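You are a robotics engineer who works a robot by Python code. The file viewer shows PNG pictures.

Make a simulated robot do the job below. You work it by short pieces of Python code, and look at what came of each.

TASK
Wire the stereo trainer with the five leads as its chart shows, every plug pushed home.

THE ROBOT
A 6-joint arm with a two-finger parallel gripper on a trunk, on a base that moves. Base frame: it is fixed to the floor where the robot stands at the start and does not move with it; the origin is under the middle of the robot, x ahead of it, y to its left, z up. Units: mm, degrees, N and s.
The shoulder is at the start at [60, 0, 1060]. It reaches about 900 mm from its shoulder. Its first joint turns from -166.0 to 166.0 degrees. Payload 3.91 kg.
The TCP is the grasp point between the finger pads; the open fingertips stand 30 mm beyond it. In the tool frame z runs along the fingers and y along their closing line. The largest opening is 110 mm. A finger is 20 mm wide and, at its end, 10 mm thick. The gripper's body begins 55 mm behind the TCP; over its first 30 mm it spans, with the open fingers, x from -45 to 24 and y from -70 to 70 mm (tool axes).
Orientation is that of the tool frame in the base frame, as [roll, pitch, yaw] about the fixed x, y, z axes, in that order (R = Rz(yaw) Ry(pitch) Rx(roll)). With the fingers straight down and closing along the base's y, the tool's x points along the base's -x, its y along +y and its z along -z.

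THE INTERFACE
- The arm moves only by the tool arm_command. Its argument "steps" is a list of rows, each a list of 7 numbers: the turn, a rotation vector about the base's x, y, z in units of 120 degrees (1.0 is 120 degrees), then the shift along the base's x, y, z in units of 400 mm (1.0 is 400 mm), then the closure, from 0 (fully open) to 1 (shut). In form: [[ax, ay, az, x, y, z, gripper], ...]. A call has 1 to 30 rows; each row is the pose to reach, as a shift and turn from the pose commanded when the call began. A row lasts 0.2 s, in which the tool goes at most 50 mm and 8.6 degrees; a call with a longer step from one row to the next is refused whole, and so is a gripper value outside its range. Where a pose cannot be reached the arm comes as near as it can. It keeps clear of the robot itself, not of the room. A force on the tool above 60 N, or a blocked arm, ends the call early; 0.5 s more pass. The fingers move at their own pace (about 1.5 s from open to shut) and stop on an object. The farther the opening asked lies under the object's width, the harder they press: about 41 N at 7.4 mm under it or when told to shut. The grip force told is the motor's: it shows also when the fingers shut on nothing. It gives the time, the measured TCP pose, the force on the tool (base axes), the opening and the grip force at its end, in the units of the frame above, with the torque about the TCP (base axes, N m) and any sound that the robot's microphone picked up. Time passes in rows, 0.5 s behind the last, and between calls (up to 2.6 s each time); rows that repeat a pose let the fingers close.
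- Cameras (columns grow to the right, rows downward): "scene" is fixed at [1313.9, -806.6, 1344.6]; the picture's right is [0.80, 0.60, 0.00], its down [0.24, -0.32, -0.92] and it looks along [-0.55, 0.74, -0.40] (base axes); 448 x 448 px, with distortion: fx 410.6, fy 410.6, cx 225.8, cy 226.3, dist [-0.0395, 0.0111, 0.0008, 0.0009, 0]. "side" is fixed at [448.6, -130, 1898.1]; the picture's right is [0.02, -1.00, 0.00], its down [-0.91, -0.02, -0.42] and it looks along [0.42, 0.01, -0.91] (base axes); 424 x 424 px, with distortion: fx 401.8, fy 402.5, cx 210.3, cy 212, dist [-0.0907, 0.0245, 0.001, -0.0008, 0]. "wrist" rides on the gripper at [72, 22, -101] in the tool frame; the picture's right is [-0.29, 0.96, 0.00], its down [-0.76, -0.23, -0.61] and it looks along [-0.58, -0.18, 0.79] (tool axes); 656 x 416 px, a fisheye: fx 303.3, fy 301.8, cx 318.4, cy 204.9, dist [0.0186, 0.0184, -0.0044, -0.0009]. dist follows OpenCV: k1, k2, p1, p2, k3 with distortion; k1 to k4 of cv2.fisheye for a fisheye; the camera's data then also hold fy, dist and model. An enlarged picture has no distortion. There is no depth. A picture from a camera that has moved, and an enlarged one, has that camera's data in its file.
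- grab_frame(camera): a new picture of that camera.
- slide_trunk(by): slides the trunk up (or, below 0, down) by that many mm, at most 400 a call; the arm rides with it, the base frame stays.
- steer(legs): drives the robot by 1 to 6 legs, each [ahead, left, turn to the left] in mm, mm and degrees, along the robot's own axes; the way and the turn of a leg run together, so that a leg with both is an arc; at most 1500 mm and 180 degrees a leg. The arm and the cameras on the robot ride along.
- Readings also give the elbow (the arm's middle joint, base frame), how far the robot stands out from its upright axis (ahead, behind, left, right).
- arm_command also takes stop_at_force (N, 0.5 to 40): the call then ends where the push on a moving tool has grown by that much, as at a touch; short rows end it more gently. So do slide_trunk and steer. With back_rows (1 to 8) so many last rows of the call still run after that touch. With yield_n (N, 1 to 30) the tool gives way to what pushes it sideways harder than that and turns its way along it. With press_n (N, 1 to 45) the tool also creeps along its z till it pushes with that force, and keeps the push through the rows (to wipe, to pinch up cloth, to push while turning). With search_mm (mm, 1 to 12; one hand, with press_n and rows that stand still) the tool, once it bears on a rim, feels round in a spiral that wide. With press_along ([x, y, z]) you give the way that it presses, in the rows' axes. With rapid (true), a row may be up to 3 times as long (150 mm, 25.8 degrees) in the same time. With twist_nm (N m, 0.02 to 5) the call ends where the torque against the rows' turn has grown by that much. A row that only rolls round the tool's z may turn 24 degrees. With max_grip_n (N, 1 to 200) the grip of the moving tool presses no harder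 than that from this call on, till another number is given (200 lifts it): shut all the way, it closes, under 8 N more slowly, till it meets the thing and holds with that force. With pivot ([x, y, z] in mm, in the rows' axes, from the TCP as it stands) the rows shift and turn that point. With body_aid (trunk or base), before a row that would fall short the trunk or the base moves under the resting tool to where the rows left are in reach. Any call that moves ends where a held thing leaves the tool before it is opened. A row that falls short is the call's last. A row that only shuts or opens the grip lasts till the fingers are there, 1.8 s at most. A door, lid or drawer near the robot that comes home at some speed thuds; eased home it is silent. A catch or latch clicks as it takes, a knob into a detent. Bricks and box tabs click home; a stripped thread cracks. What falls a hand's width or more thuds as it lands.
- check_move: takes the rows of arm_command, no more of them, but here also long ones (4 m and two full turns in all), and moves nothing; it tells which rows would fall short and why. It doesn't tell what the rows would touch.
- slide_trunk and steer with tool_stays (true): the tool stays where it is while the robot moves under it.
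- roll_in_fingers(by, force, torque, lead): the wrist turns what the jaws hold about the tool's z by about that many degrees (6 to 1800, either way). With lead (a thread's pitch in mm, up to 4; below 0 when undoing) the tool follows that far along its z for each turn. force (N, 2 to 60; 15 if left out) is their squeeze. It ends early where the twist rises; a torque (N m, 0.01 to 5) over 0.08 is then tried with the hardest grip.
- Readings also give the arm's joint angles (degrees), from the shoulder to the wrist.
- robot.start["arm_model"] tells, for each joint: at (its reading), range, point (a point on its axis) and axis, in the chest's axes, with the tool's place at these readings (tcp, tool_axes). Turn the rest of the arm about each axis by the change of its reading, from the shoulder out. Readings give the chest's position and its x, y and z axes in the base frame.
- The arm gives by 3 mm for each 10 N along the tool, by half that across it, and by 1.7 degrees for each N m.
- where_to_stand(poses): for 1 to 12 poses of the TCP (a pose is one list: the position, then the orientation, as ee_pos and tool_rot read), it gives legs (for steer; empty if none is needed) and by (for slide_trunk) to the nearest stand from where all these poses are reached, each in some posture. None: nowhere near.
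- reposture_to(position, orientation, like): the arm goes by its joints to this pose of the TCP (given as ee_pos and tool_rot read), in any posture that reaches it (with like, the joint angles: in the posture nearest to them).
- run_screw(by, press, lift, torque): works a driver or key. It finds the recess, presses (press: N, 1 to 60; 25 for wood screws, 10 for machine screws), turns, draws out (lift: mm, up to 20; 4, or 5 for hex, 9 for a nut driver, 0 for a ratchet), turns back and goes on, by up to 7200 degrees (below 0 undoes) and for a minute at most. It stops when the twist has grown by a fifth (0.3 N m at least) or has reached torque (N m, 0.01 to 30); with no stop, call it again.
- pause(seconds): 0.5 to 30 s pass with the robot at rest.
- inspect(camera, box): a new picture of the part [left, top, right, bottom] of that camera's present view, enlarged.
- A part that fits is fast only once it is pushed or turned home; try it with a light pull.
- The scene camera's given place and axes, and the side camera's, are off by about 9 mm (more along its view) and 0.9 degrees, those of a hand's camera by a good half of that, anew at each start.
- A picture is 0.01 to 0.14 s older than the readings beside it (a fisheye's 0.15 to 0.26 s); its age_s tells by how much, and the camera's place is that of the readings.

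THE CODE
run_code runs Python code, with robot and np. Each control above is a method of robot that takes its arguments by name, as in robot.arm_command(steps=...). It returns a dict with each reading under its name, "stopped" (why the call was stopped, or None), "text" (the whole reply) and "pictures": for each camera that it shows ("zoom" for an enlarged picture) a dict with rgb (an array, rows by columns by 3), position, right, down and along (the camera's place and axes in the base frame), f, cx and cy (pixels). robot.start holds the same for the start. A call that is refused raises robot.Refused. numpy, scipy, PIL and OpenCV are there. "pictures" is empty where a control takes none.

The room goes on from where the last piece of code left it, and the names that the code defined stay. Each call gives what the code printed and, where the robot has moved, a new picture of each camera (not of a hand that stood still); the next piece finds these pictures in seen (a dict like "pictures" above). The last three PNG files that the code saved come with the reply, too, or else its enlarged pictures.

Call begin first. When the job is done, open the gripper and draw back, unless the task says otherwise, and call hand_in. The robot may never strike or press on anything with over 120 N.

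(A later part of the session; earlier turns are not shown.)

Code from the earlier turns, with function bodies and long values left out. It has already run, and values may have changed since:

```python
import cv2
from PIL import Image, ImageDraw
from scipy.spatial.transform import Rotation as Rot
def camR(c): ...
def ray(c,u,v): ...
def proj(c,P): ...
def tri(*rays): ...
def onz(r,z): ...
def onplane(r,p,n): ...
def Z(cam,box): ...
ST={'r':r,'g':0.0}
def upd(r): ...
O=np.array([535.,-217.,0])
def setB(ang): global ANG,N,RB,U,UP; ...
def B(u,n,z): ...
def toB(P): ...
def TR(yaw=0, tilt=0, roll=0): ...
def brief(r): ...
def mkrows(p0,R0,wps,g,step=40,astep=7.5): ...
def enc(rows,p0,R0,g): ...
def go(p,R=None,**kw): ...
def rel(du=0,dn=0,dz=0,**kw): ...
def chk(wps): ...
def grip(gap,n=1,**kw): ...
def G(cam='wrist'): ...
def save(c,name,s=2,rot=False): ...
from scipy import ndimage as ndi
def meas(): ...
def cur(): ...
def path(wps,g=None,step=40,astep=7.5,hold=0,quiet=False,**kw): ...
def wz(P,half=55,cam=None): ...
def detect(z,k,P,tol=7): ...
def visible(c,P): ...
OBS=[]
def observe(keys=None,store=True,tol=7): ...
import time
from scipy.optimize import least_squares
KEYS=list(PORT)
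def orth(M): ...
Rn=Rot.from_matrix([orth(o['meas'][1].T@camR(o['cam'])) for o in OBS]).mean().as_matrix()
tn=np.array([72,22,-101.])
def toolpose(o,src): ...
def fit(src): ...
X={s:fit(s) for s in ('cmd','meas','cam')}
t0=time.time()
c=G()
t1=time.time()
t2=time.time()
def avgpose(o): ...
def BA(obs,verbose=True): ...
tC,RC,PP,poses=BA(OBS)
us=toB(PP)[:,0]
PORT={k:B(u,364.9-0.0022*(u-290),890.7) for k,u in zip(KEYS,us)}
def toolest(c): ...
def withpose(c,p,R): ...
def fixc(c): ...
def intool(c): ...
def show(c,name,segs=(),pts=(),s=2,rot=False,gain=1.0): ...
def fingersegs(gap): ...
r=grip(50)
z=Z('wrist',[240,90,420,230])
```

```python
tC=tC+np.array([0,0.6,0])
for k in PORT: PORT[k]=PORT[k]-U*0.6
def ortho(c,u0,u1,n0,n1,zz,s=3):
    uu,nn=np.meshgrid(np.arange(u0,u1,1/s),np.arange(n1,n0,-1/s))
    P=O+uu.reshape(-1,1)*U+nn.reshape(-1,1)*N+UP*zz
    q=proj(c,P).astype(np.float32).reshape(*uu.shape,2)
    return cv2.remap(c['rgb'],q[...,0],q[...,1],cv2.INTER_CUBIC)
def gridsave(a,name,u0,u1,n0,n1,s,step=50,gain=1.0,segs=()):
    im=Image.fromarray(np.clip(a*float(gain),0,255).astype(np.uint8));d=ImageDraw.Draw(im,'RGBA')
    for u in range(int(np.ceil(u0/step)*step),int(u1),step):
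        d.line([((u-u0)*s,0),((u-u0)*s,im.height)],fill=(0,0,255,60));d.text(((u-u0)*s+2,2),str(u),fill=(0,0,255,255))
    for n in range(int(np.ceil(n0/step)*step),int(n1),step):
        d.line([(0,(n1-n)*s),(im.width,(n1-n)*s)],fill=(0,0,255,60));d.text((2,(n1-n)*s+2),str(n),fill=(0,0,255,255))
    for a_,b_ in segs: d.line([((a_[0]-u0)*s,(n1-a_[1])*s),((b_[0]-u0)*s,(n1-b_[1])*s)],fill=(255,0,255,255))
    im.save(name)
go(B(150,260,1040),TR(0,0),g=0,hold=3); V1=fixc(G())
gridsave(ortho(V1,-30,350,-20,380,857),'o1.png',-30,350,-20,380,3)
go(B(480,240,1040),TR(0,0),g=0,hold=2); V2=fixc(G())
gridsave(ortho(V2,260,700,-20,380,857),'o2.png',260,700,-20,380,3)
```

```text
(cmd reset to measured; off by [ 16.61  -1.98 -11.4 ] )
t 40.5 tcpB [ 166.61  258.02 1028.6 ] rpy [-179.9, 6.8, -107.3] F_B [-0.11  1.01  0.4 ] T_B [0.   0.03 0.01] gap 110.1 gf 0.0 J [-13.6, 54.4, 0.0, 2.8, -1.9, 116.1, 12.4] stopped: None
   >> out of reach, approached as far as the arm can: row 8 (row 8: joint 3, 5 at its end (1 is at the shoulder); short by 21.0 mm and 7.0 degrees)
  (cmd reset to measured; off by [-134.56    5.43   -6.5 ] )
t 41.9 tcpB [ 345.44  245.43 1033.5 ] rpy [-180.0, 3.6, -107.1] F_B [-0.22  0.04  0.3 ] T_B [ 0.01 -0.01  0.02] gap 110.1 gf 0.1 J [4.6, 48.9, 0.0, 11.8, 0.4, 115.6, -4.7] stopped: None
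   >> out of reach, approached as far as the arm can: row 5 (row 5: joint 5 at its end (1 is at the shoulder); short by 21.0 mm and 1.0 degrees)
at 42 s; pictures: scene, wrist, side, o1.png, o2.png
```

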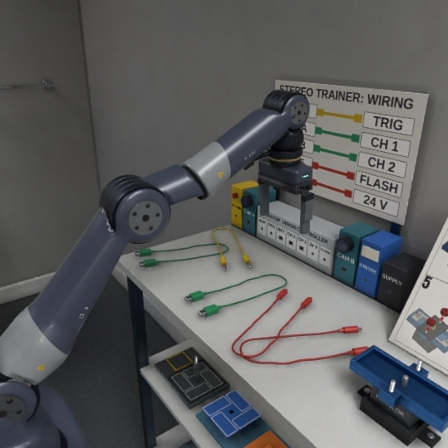

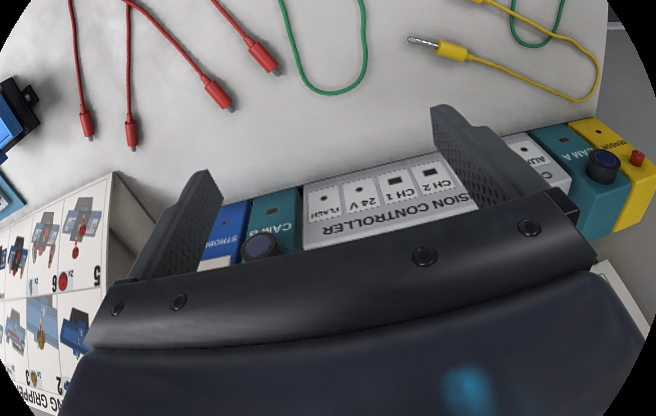

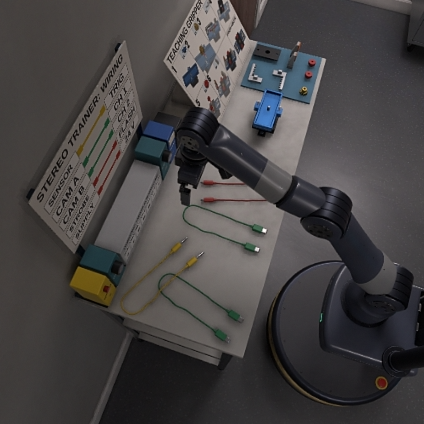

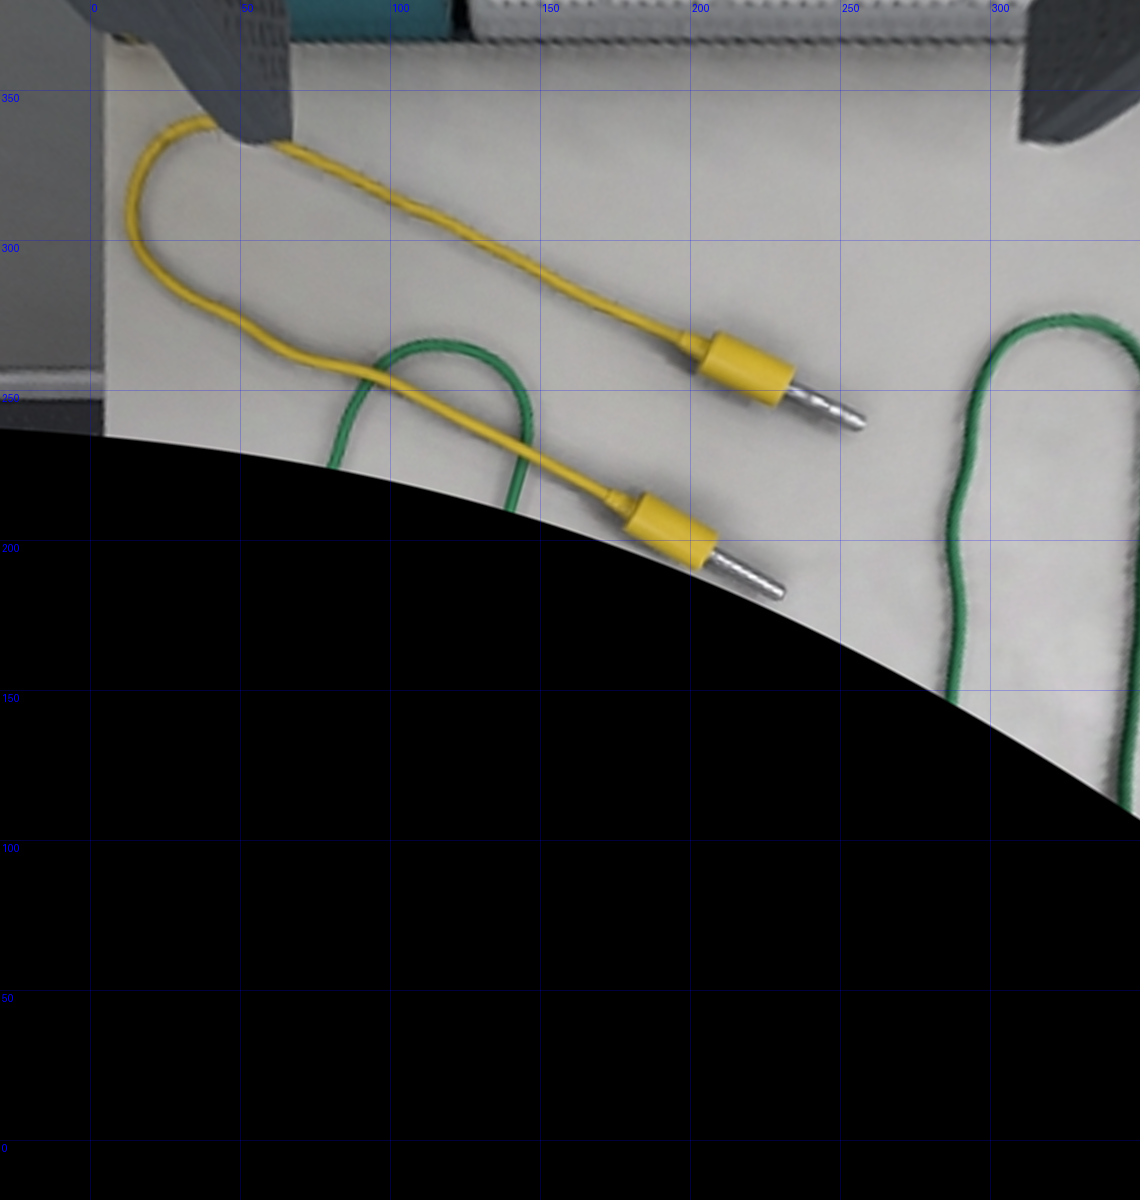

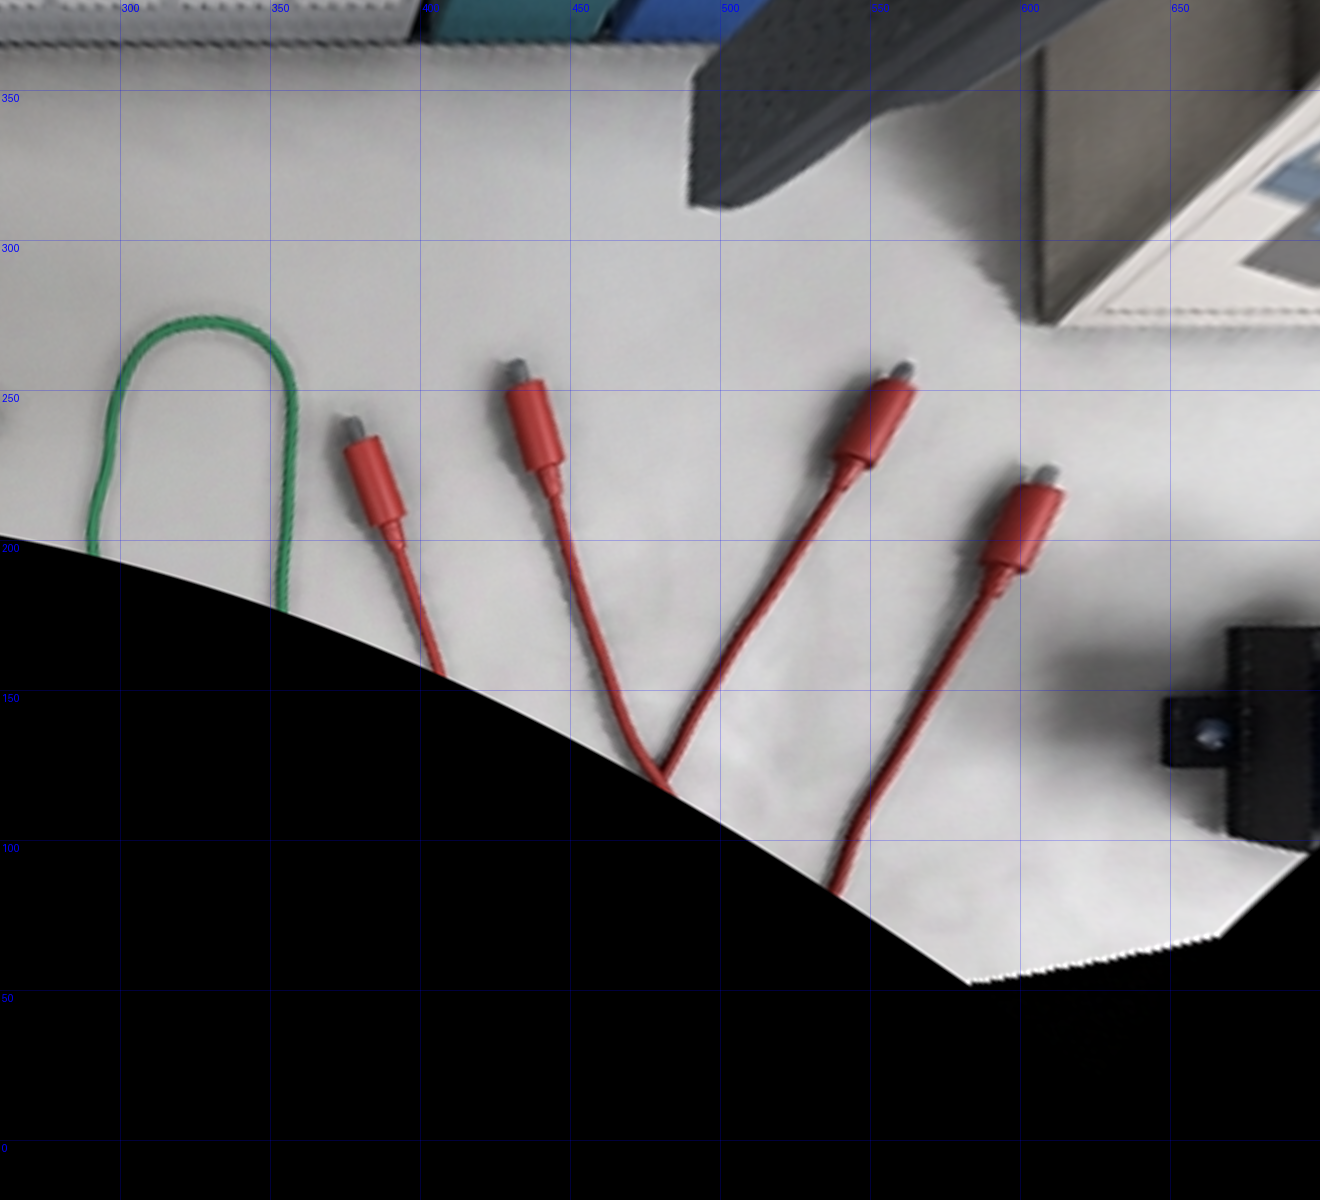

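```python
AM=robot.start['arm_model'];JI=[0,1,3,4,5,6]
LIM=np.array([AM['range'][i] for i in JI])
def fk(q,chest=None,links=False):
    cp,cA=chest if chest is not None else (np.array(ST['r']['chest position']),np.array(ST['r']['chest axes']).T)
    R=np.eye(3);t=np.zeros(3);L=[]
    for j,i in enumerate(JI):
        a=np.array(AM['axis'][i],float);a/=np.linalg.norm(a);p=np.array(AM['point'][i])
        L.append(cp+cA@(R@p+t))
        Rj=Rot.from_rotvec(a*np.radians(q[j]-AM['at'][i])).as_matrix()
        t=t+R@(p-Rj@p);R=R@Rj
    P=cp+cA@(R@np.array(AM['tcp'])+t);Rt=cA@R@np.array(AM['tool_axes']).T
    return (P,Rt,L) if links else (P,Rt)
def qnow(): return np.array([ST['r']['joint angles'][i] for i in JI])
def ik(p,R,q0=None,chest=None):
    q0=qnow() if q0 is None else q0
    def f(q):
        P,Rt=fk(q,chest); return np.r_[P-p,200*Rot.from_matrix(orth(Rt)@R.T).as_rotvec(),1e-3*(q-q0)]
    s=least_squares(f,np.clip(q0,LIM[:,0]+.1,LIM[:,1]-.1),bounds=(LIM[:,0],LIM[:,1]))
    return s.x,np.linalg.norm(s.fun[:6])
def chestat(u=None,n=None,z=None):
    cp=toB(ST['r']['chest position']);cp=[cp[i] if v is None else v for i,v in enumerate((u,n,z))]
    return B(*cp),np.array(ST['r']['chest axes']).T
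def plan(wps,chest=None,start=None,verbose=True):
    p0,R0=cur() if start is None else start; q=qnow(); 
    q,_=ik(p0,R0,q,chest);worst=0;minj5=999;mg=999
    for wp in wps:
        for p,R in mkrows(p0,R0,[wp],0,80,20):
            q,e=ik(p,R,q,chest);worst=max(worst,e);minj5=min(minj5,abs(q[4]));mg=min(mg,np.min(np.minimum(q-LIM[:,0],LIM[:,1]-q)))
        p0,R0=wp
        if verbose: print('  q',q.round(0),'err',round(e,1))
    print('worst',round(worst,1),'min|pitch|',round(minj5),'limit margin',round(mg))
    return worst<1 and mg>2
P,Rt=fk(qnow());print(toB(P),toB(meas()[0]),toB(ST['r']['chest position']))
go(B(330,150,1030),TR(0,15),hold=2)
r=upd(robot.slide_trunk(by=100,tool_stays=True)); brief(r); ST['cmd']=meas()
wp=[(B(480,110,1050),TR(0,0))]
if plan(wp): path(wp,hold=2); V2=fixc(G()); gridsave(ortho(V2,260,760,-20,380,857),'o2.png',260,760,-20,380,3)
wp=[(B(170,90,1050),TR(0,0))]
if plan(wp): path(wp,hold=2); V3=fixc(G()); gridsave(ortho(V3,-30,400,-20,380,857),'o1.png',-30,400,-20,380,3)
```

```text
[ 345.49  245.24 1034.07] [ 345.44  245.43 1033.5 ] [ 298.35 -388.24  838.9 ]
t 43.1 tcpB [ 328.31  150.12 1029.3 ] rpy [-180.0, 15.2, -107.7] F_B [-0.87 -0.58  0.3 ] T_B [-0.02 -0.01 -0.02] gap 110.1 gf 0.0 J [3.7, 19.0, 0.0, 59.8, 0.9, 85.9, -3.5] stopped: None
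   >> mean force: [-0.63, -0.13, -0.58]
t 45.2 tcpB [ 327.93  150.   1028.9 ] rpy [-179.9, 15.0, -107.8] F_B [ 0.68 -0.84  0.5 ] T_B [-0.01  0.01  0.  ] gap 110.1 gf 0.1 J [3.7, 19.8, 0.0, 75.9, 1.0, 69.3, -3.8] stopped: None
  q [ 22.  27.  62.   0.  92. -23.] err 0.0
worst 0.0 min|pitch| 80 limit margin 23
t 47.0 tcpB [ 480.27  109.47 1053.4 ] rpy [-179.8, 0.1, -107.0] F_B [ 0.5  -0.26  0.3 ] T_B [ 0.03  0.02 -0.02] gap 110.1 gf 0.0 J [22.2, 26.7, 0.0, 61.3, 0.0, 91.8, -22.7] stopped: None
   >> mean force: [0.08, -0.21, 0.38]
  q [-17.  21.  70.  -0.  89.  17.] err 0.0
worst 0.0 min|pitch| 89 limit margin 25
t 49.9 tcpB [ 169.1    92.99 1050.4 ] rpy [-179.8, 0.1, -107.0] F_B [ 0.12 -0.38  0.6 ] T_B [-0.01  0.01 -0.03] gap 110.1 gf 0.0 J [-17.4, 21.3, 0.0, 69.1, -0.1, 89.5, 17.0] stopped: None
   >> mean force: [-0.12, -0.09, 0.15]
at 50 s; pictures: scene, wrist, side, o2.png, o1.png
```

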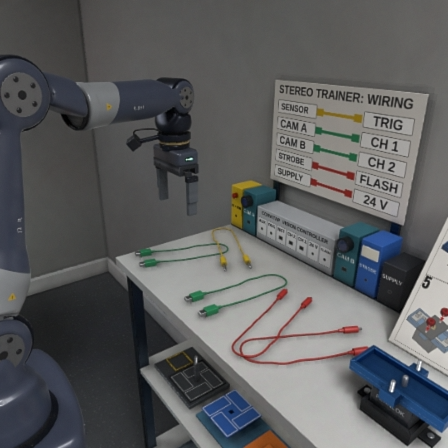

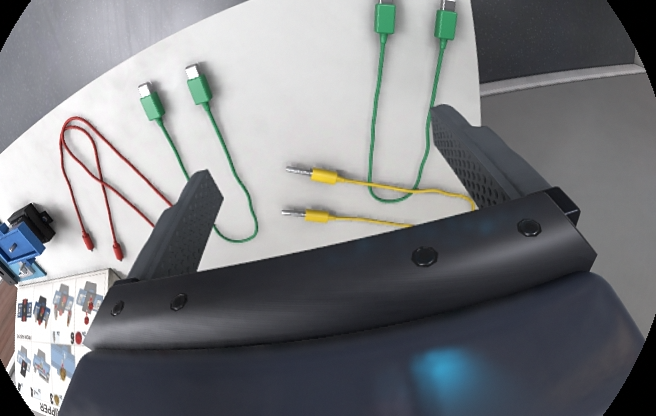

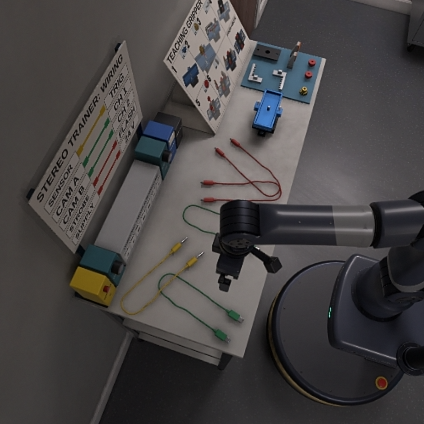

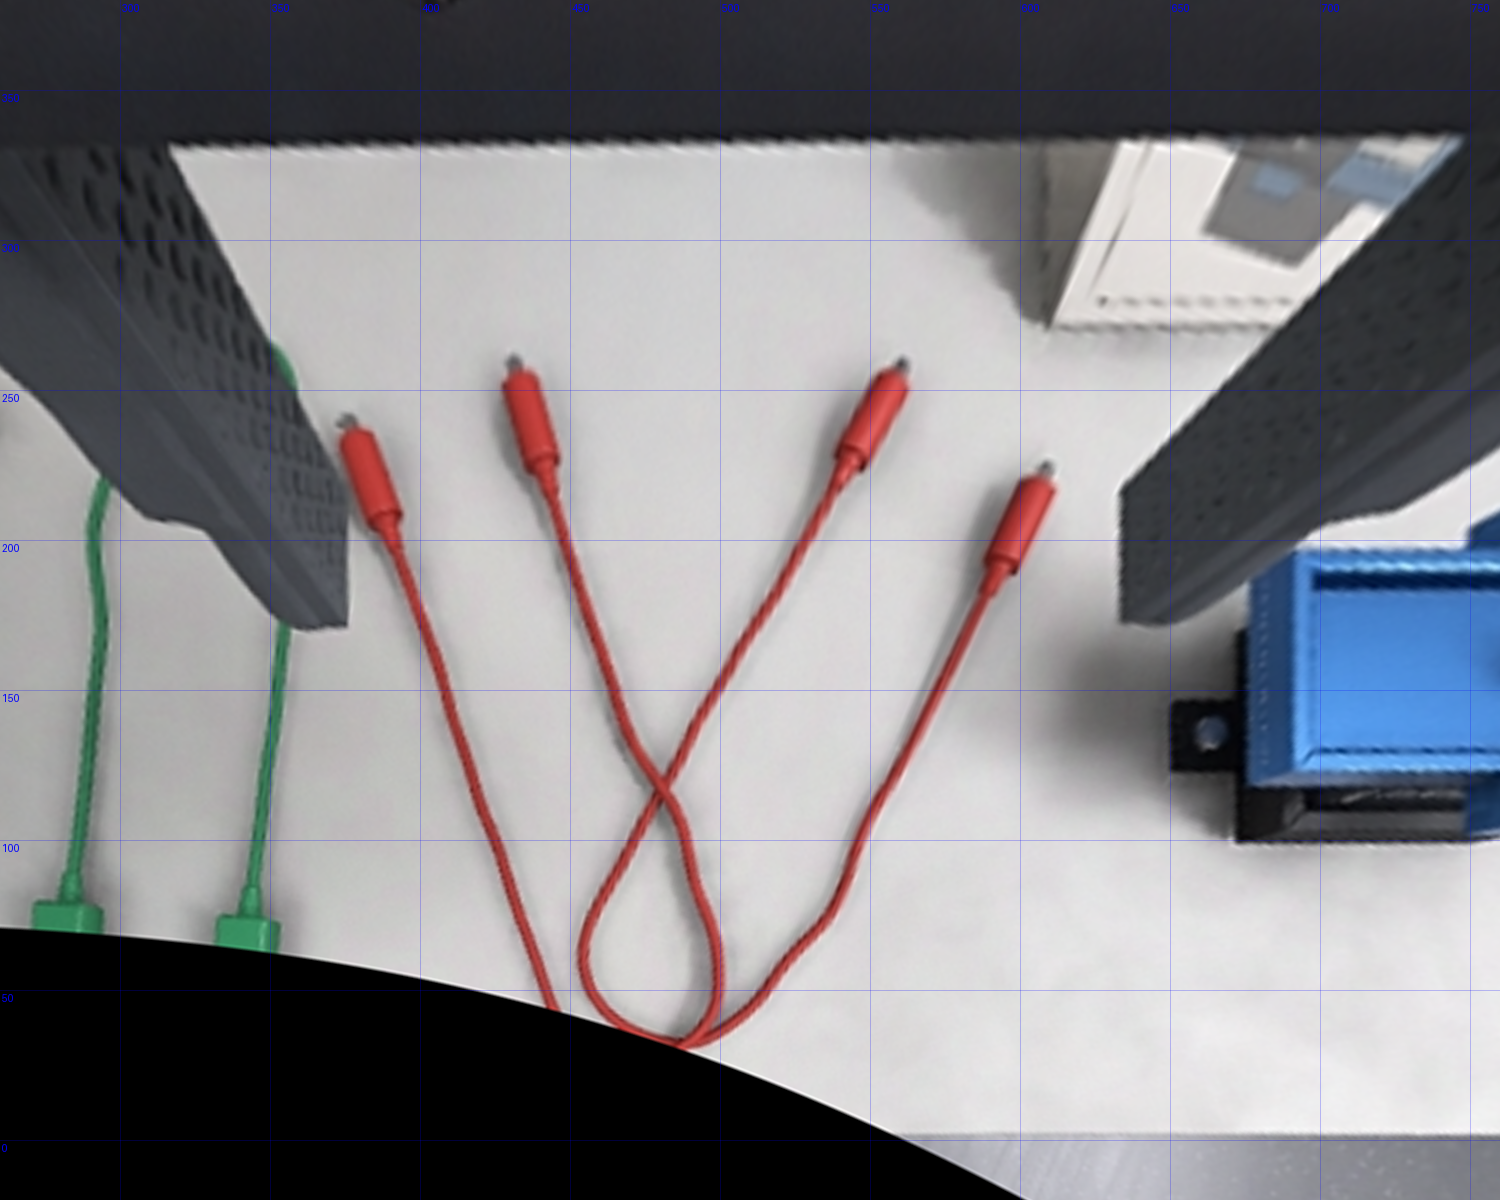

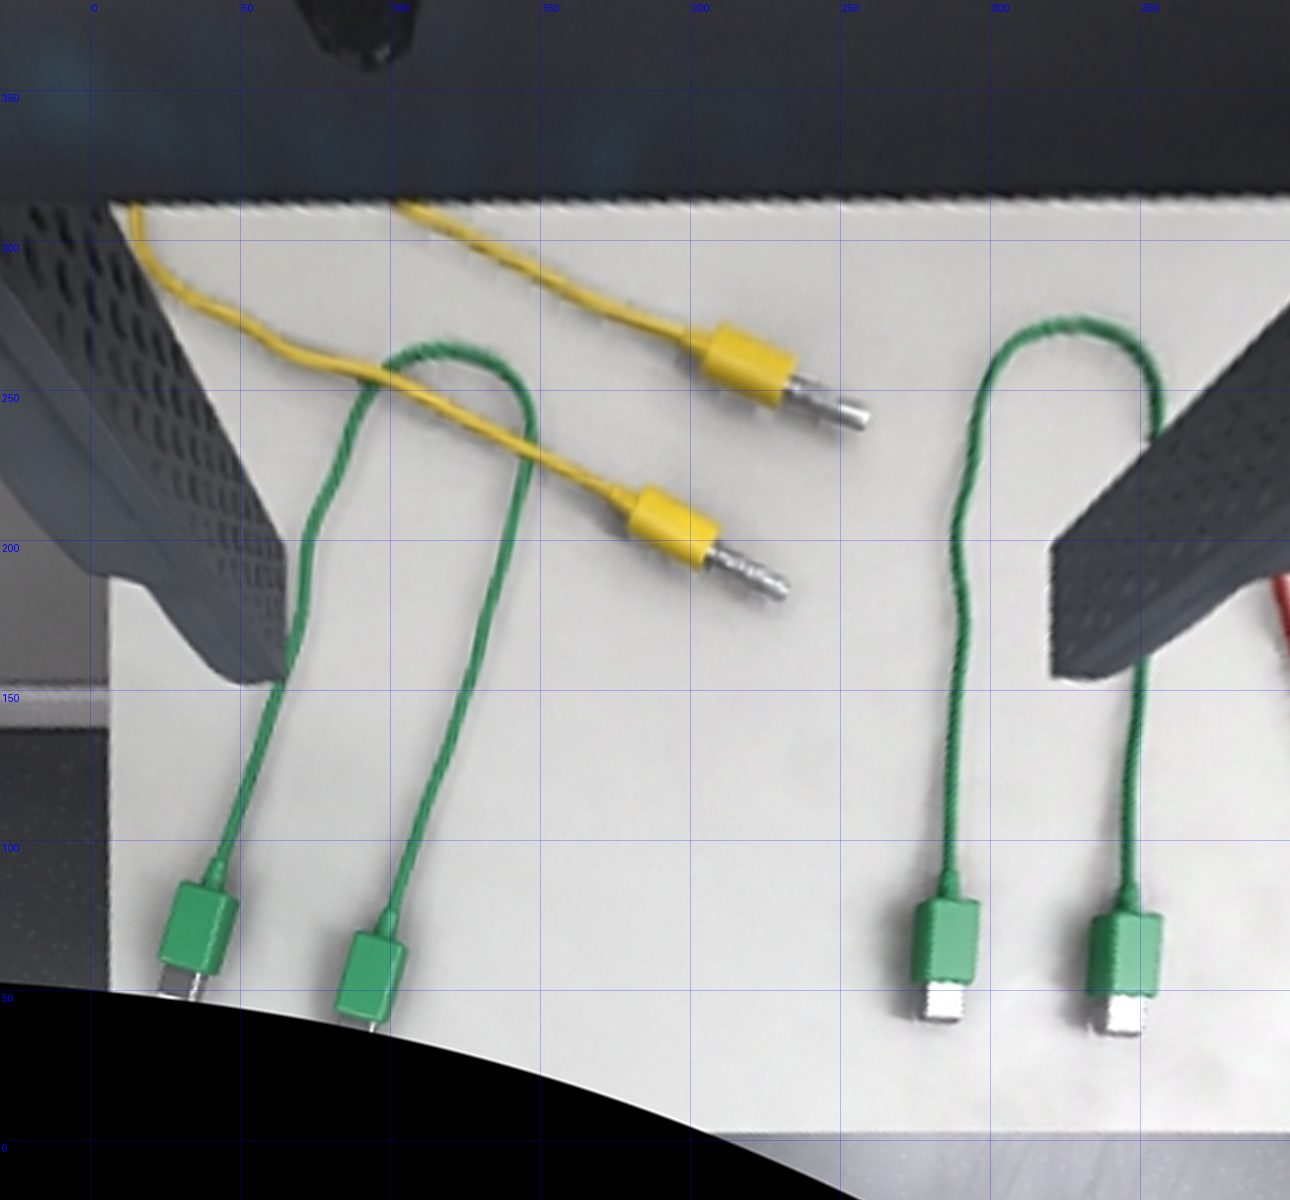

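```python
def tcp_from_tip(T,R): return np.array(T)-R@np.array([0,0,30.])
def tip(pR=None):
    p,R=pR if pR is not None else meas(); return p+R@np.array([0,0,30.])
R=TR(0,40)
wp=[(tcp_from_tip(B(220,110,890),R),R),(tcp_from_tip(B(220,110,866),R),R)]
if plan(wp):
    path(wp,g=1-24/110,hold=1)
    r=rel(dz=-16,step=1.5,stop_at_force=2.5)
    p,Rm=meas(); print('low corner',toB(p+Rm@[10,0,30]))
    rel(dz=60)
wp=[(B(410,240,990),TR(0,0))]
if plan(wp):
    path(wp,g=0,hold=3); c=fixc(G())
    z=wz(B(410,228,857),60,c); z=withpose(z,*c['tool']); ZR1=z
    gridsave(ortho(z,360,460,185,275,856.5,12),'o.png',360,460,185,275,12,10,gain=1.6)
```

```text
q [-15.  13. 115. -37.  16.  47.] err 0.0
  q [-15.  16. 117. -50.  13.  61.] err 0.0
worst 0.0 min|pitch| 13 limit margin 35
t 51.7 tcpB [220.91  91.43 888.8 ] rpy [-179.5, 40.2, -106.6] F_B [-0.13  0.07  0.6 ] T_B [ 0.   -0.01 -0.01] gap 24.3 gf 0.2 J [-15.5, 16.1, 0.0, 116.9, -52.2, 12.5, 62.9] stopped: None
t 54.2 tcpB [220.86  89.21 879.1 ] rpy [-179.4, 40.2, -106.7] F_B [ 1.42 -0.19  1.7 ] T_B [ 0.01 -0.01  0.01] gap 24.2 gf 0.1 J [-15.4, 17.4, 0.0, 117.5, -59.8, 11.5, 70.7] stopped: stopped in row 10: the force on the tool changed by as much as was asked; the commanded pose now lies on the row's line, as far along as the tool got
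   >> stopped in row 10: the force on the tool changed by as much as was asked; the commanded pose now lies on the row's line, as far along as the tool got
low corner [221.05 100.94 849.73]
t 55.6 tcpB [221.48  89.93 939.1 ] rpy [-179.9, 39.9, -106.9] F_B [ 0.75 -0.39  0.7 ] T_B [-0.01  0.01  0.  ] gap 24.3 gf 0.1 J [-15.3, 9.3, 0.0, 113.0, -27.7, 21.0, 37.6] stopped: None
  q [ 11.  46.  41.   0.  92. -11.] err 0.0
worst 0.0 min|pitch| 35 limit margin 23
t 58.3 tcpB [407.31 240.82 991.8 ] rpy [179.9, -0.2, -107.2] F_B [-0.6  -0.08  0.3 ] T_B [ 0.01 -0.01  0.  ] gap 110.2 gf 0.0 J [10.7, 46.3, 0.0, 40.8, 0.2, 93.1, -10.8] stopped: None
   >> mean force: [-0.01, -0.11, 0.53]
at 58 s; pictures: scene, wrist, side, o.png
```

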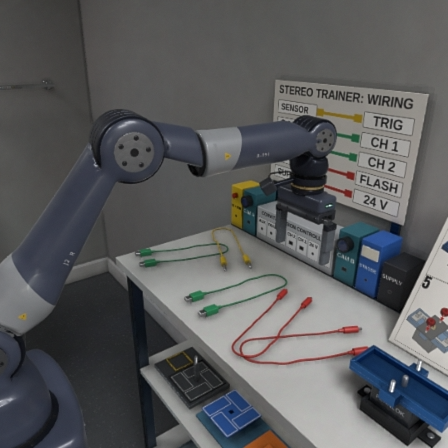

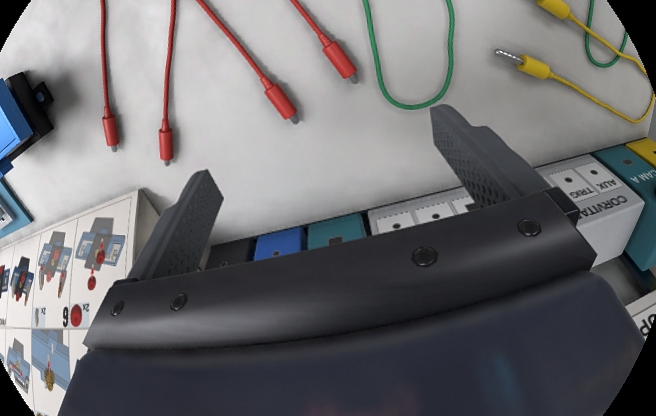

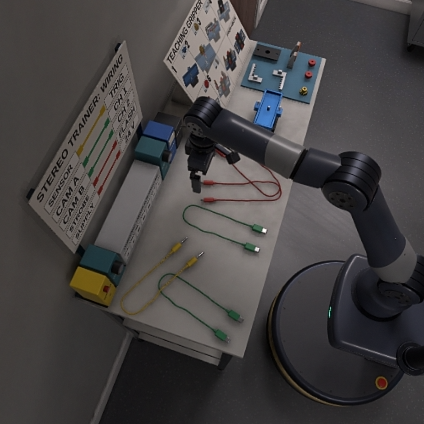

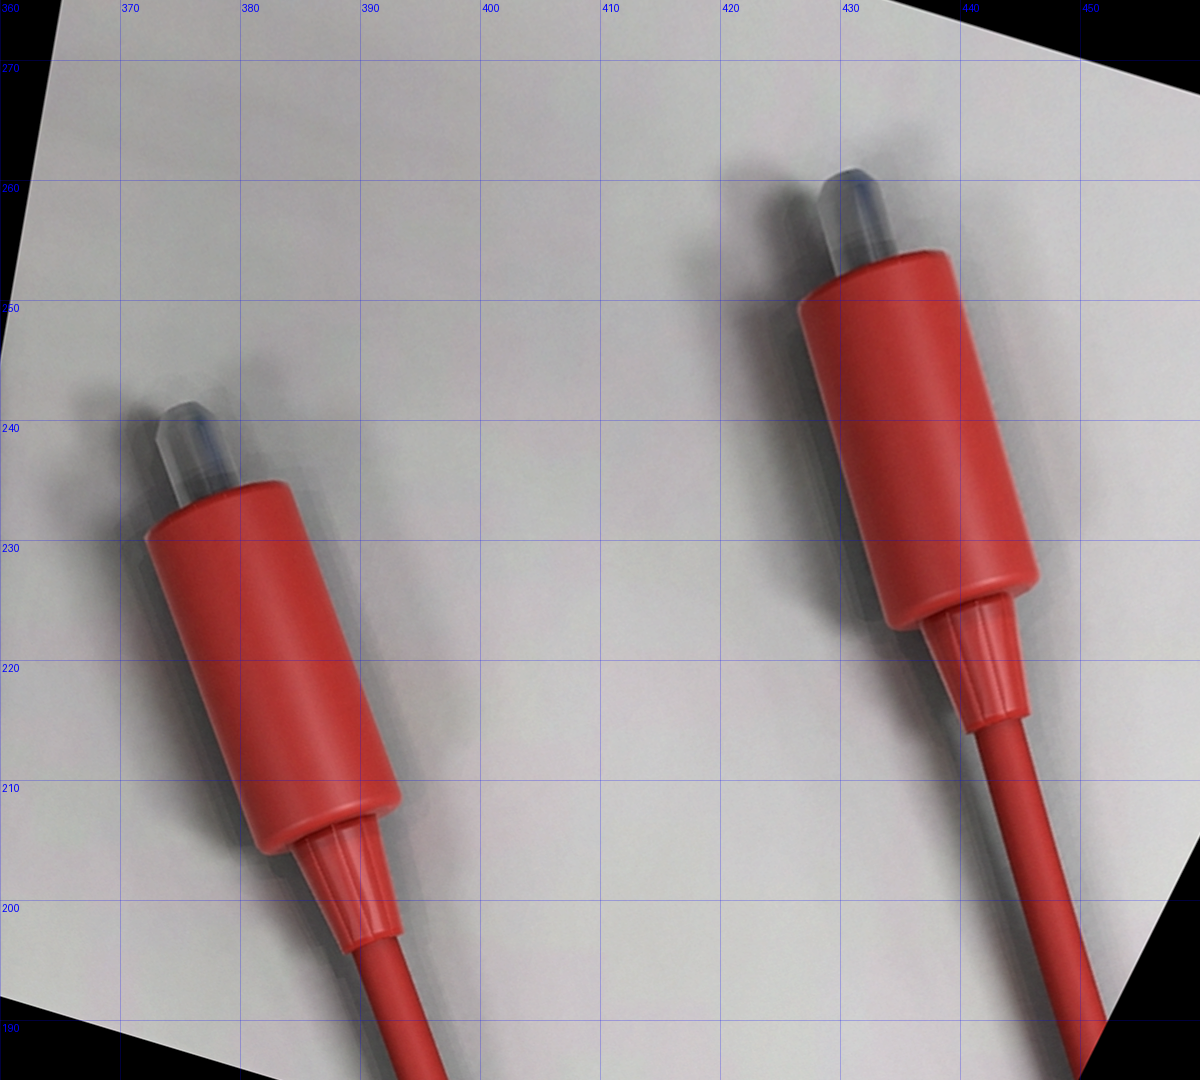

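```python
go(B(390,200,980),TR(0,30),hold=1)
r=upd(robot.slide_trunk(by=-120,tool_stays=True)); brief(r); ST['cmd']=meas()
TILT=40
def grasp_pose(front,rear,back=12,tilt=TILT,clear=0.8):
    f=np.array(front,float);d=f-np.array(rear,float);d/=np.linalg.norm(d)
    yaw=np.degrees(np.arctan2(-d[0],d[1]));R=TR(yaw,tilt)
    T=B(*(f-back*d),850+clear+10*np.sin(np.radians(tilt)))
    return tcp_from_tip(T,R),R,yaw
pg,Rg,yaw=grasp_pose((378.1,232.6),(387.3,206.2));print(yaw)
wp=[(pg+UP*70,Rg),(pg+UP*22,Rg)]
if plan(wp+[(pg,Rg)]):
    path(wp,g=1-28/110,hold=3)
    c=fixc(G()); z=withpose(wz(B(382,220,860),60,c),*c['tool'])
    show(z,'z.png',segs=[(B(378.1,232.6,856.5),B(387.3,206.2,856.5))],rot=True,gain=1.6)
```

```text
t 60.2 tcpB [389.83 201.44 980.2 ] rpy [179.8, 29.6, -107.3] F_B [ 0.42  0.34 -0.3 ] T_B [0.02 0.01 0.05] gap 110.2 gf 0.1 J [11.9, 24.4, 0.0, 81.8, 8.9, 44.9, -16.9] stopped: None
t 62.6 tcpB [389.99 201.59 980.3 ] rpy [179.9, 29.8, -107.3] F_B [-0.6  -0.08  0.6 ] T_B [-0.03 -0.05  0.01] gap 110.2 gf 0.1 J [11.9, 20.7, 0.0, 66.0, 6.9, 64.3, -13.6] stopped: None
19.21267181718561
  q [ 18.  20.  75.  29.  54. -48.] err 0.0
  q [ 18.  22.  81.  32.  48. -53.] err 0.0
  q [ 18.  23.  84.  34.  45. -56.] err 0.0
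worst 0.0 min|pitch| 45 limit margin 57
t 64.3 tcpB [386.51 201.35 900.4 ] rpy [180.0, 39.9, -88.1] F_B [ 0.98 -0.11 -0.7 ] T_B [-0.01  0.01  0.  ] gap 28.1 gf 0.0 J [17.7, 21.9, 0.0, 81.7, 31.9, 47.4, -52.9] stopped: None
   >> mean force: [0.25, 0.09, -0.26]
at 64 s; pictures: scene, wrist, side, z.png
```

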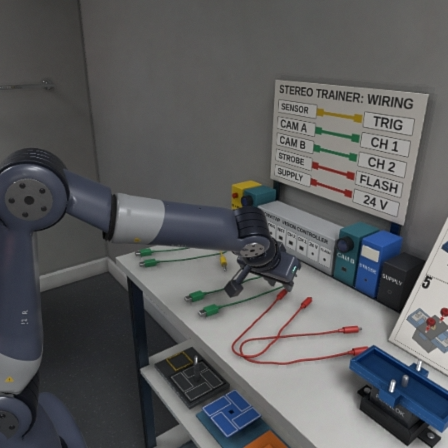

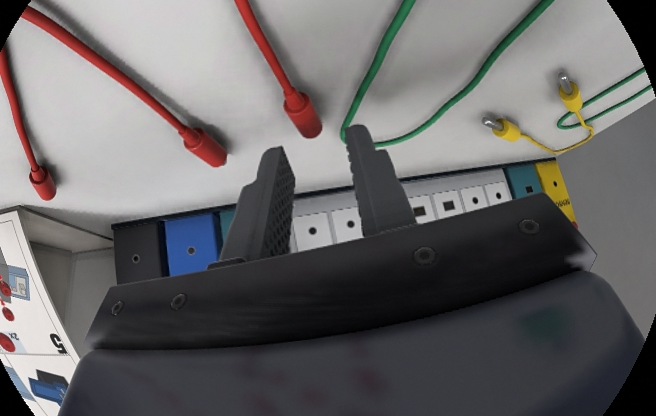

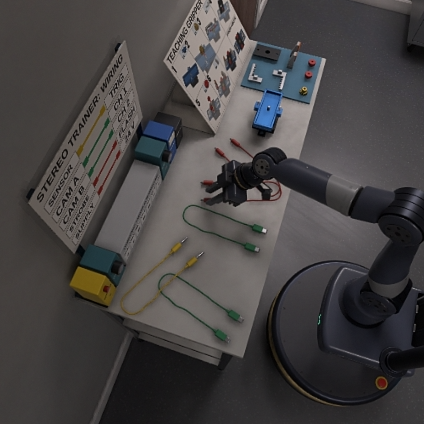

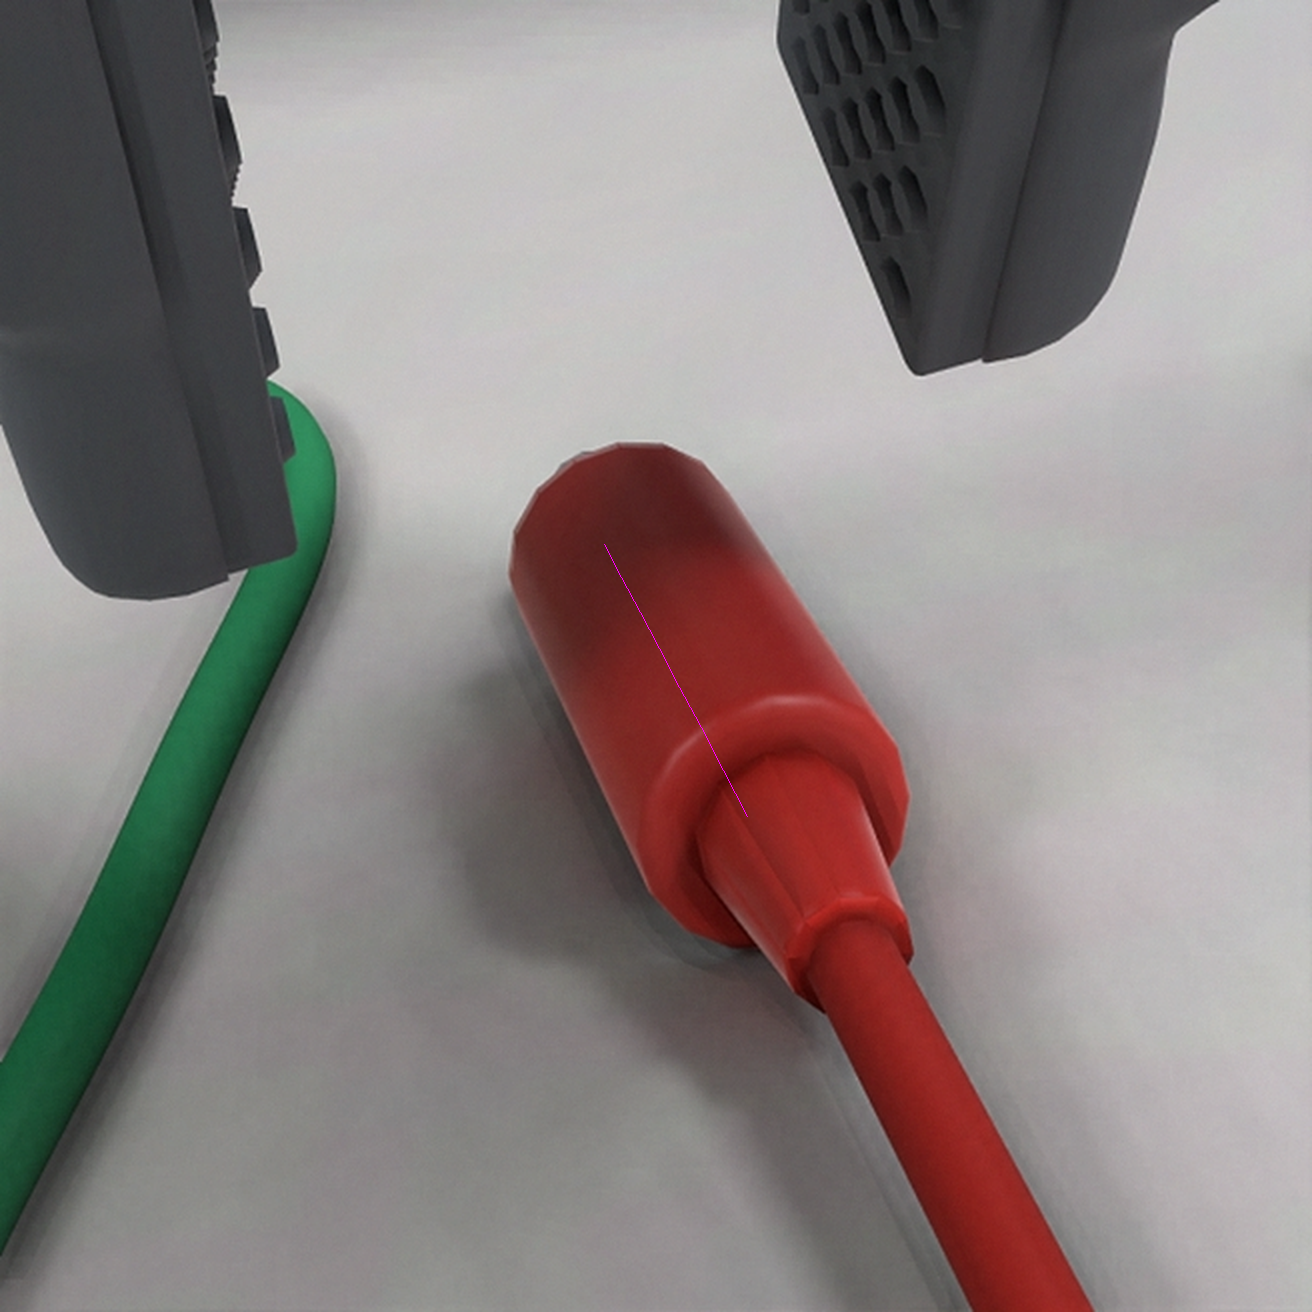

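```python
def revolve(prof,n=36):
    a=np.linspace(0,2*np.pi,n,endpoint=False)
    return np.array([[r*np.cos(t),s,r*np.sin(t)] for s,r in prof for t in a])
def roundmodel(r=6.5,L=28,f=0.9,b0=4.0,b1=2.7,bl=9.0):
    k=f*0.293
    return [revolve([(0,r-f),(-k,r-k),(-f,r),(-L+f,r),(-L+k,r-k),(-L,r-f)]),revolve([(-L,b0),(-L-bl,b1)],20)]
MODEL={'red':roundmodel(6.45)}
PIN={'red':revolve([(0,2.75),(8,2.75),(9.5,1.5)],20)}
def cmask(z,col):
    a=cv2.GaussianBlur(z['rgb'].astype(np.float32),(0,0),0.7);r,g,b=a[...,0],a[...,1],a[...,2]
    s={'red':(r-(g+b)/2),'green':(g-(r+b)/2),'yellow':((r+g)/2-b)}[col]
    if col=='yellow': s=np.minimum(s,(np.minimum(r,g)-b)*1.3)
    if col=='red': s=np.minimum(s,(r-g)*1.0)
    if col=='green': s=np.minimum(s,(g-r)*1.0)
    loc=cv2.dilate(s,np.ones((7,7),np.uint8))
    return (s>np.maximum(0.5*loc,7))&(loc>12)
def hull2(c,P):
    q=proj(c,P).astype(np.float32); return cv2.convexHull(q)[:,0].astype(float)
def sdpoly(H,pts):
    e=np.roll(H,-1,0)-H;l=np.linalg.norm(e,axis=1);ok=l>1e-3;nrm=np.stack([e[ok,1],-e[ok,0]],1)/l[ok,None];Hh=H[ok]
    if ((H.mean(0)-Hh)*nrm).sum(1).mean()>0: nrm=-nrm
    return (pts@nrm.T-(Hh*nrm).sum(1)).max(1)
def contour(z,col):
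    m=ndi.binary_opening(cmask(z,col),iterations=2).astype(np.uint8)
    m=cv2.resize(m,None,fx=2,fy=2,interpolation=cv2.INTER_NEAREST)
    cs,_=cv2.findContours(m,cv2.RETR_EXTERNAL,cv2.CHAIN_APPROX_NONE)
    p=np.concatenate([c[:,0] for c in cs if len(c)>80]).astype(float)/2-0.25
    H,W=z['rgb'].shape[:2]
    return p[(p>2).all(1)&(p[:,0]<W-3)&(p[:,1]<H-3)][::4]
def fingerhull(zt,gap,sy=1,p=np.zeros(3),R=np.eye(3)):
    V=np.array([(x,sy*(gap/2+y),zz) for x in(-10,10) for y in(-0.4,10.5) for zz in(-30,30)],float)
    return hull2(zt,p+V@R.T)
def fitplug(views,col,P0,R0,sig=(3,3,3,5,5,5),model=None,gates=(2.5,1.2,0.6,0.4),verbose=True):
    # views: list of (cam, contour points); plug frame: y along the plug, origin at the body's front
    model=model or MODEL[col];x=np.zeros(6);sig=np.array(sig,float)
    def pose(x): return P0+R0@x[:3],R0@Rot.from_rotvec(np.radians(x[3:])).as_matrix()
    def sd(x,c,pts):
        P,R=pose(x);sc=((P-c['position'])@c['along'])/c['f']
        return np.min([sdpoly(hull2(c,P+m@R.T),pts) for m in model],0)*sc
    for gate in gates:
        sel=[pts[np.abs(sd(x,c,pts))<gate] for c,pts in views]
        f=lambda x:np.r_[np.concatenate([sd(x,c,p)/0.25 for (c,_),p in zip(views,sel)]),x/sig]
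        s=least_squares(f,x,loss='soft_l1',f_scale=0.4,diff_step=None,jac=lambda x:np.stack([(f(x+0.05*e)-f(x-0.05*e))/0.1 for e in np.eye(6)],1));x=s.x
    if verbose: print('fit n',[len(p) for p in sel],'rms',np.round([np.sqrt(np.mean(sd(x,c,p)**2)) for (c,_),p in zip(views,sel)],3),'x',x)
    return pose(x)+(sel,)
def showfit(c,name,col,P,R,sel=None,s=1.5,rot=True,gain=1.6,pts=(),model=None):
    im=Image.fromarray(np.clip(c['rgb']*float(gain),0,255).astype(np.uint8));im=im.resize((int(im.width*s),int(im.height*s)),Image.LANCZOS);d=ImageDraw.Draw(im)
    for m in (model or MODEL[col])+[PIN[col]]:
        H=(hull2(c,P+m@R.T)+0.5)*s-0.5;d.line([tuple(q) for q in np.r_[H,H[:1]]],fill=(255,0,255))
    if sel is not None:
        for q in (sel+0.5)*s-0.5: d.ellipse([q[0]-1,q[1]-1,q[0]+1,q[1]+1],fill=(0,255,255))
    for Q in pts:
        q=(proj(c,Q)[0]+0.5)*s-0.5; d.line([(q[0]-8,q[1]),(q[0]+8,q[1])],fill=(255,255,0));d.line([(q[0],q[1]-8),(q[0],q[1]+8)],fill=(255,255,0))
    (im.rotate(180) if rot else im).save(name)
def PR(yaw): return RB@Rot.from_euler('z',yaw,degrees=True).as_matrix()
def descr(P,R):
    d=R[:,1]@RB; return f"front {toB(P)} yaw {np.degrees(np.arctan2(-d[0],d[1])):.2f} pitch {np.degrees(np.arcsin(d[2])):.2f} roll {np.degrees(np.arcsin(-R[2,0])):.2f}"
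for i,c in enumerate((z,ZR1)):
    P,R,sel=fitplug([(c,contour(c,'red'))],'red',B(378.1,232.6,856.5),PR(19.2));print(descr(P,R))
    showfit(c,f'fit{i}.png','red',P,R,sel[0])
```

```text
fit n [389] rms [0.09] x [ 0.94  0.22 -0.67  1.68 -2.11  1.01]
front [378.92 233.12 855.83] yaw 20.24 pitch 1.66 roll -2.12
fit n [343] rms [0.1] x [-0.16 -0.06 -0.5   0.29  4.42  0.86]
front [377.97 232.49 856.  ] yaw 20.05 pitch 0.32 roll 4.42
at 64 s; pictures: fit0.png, fit1.png
```

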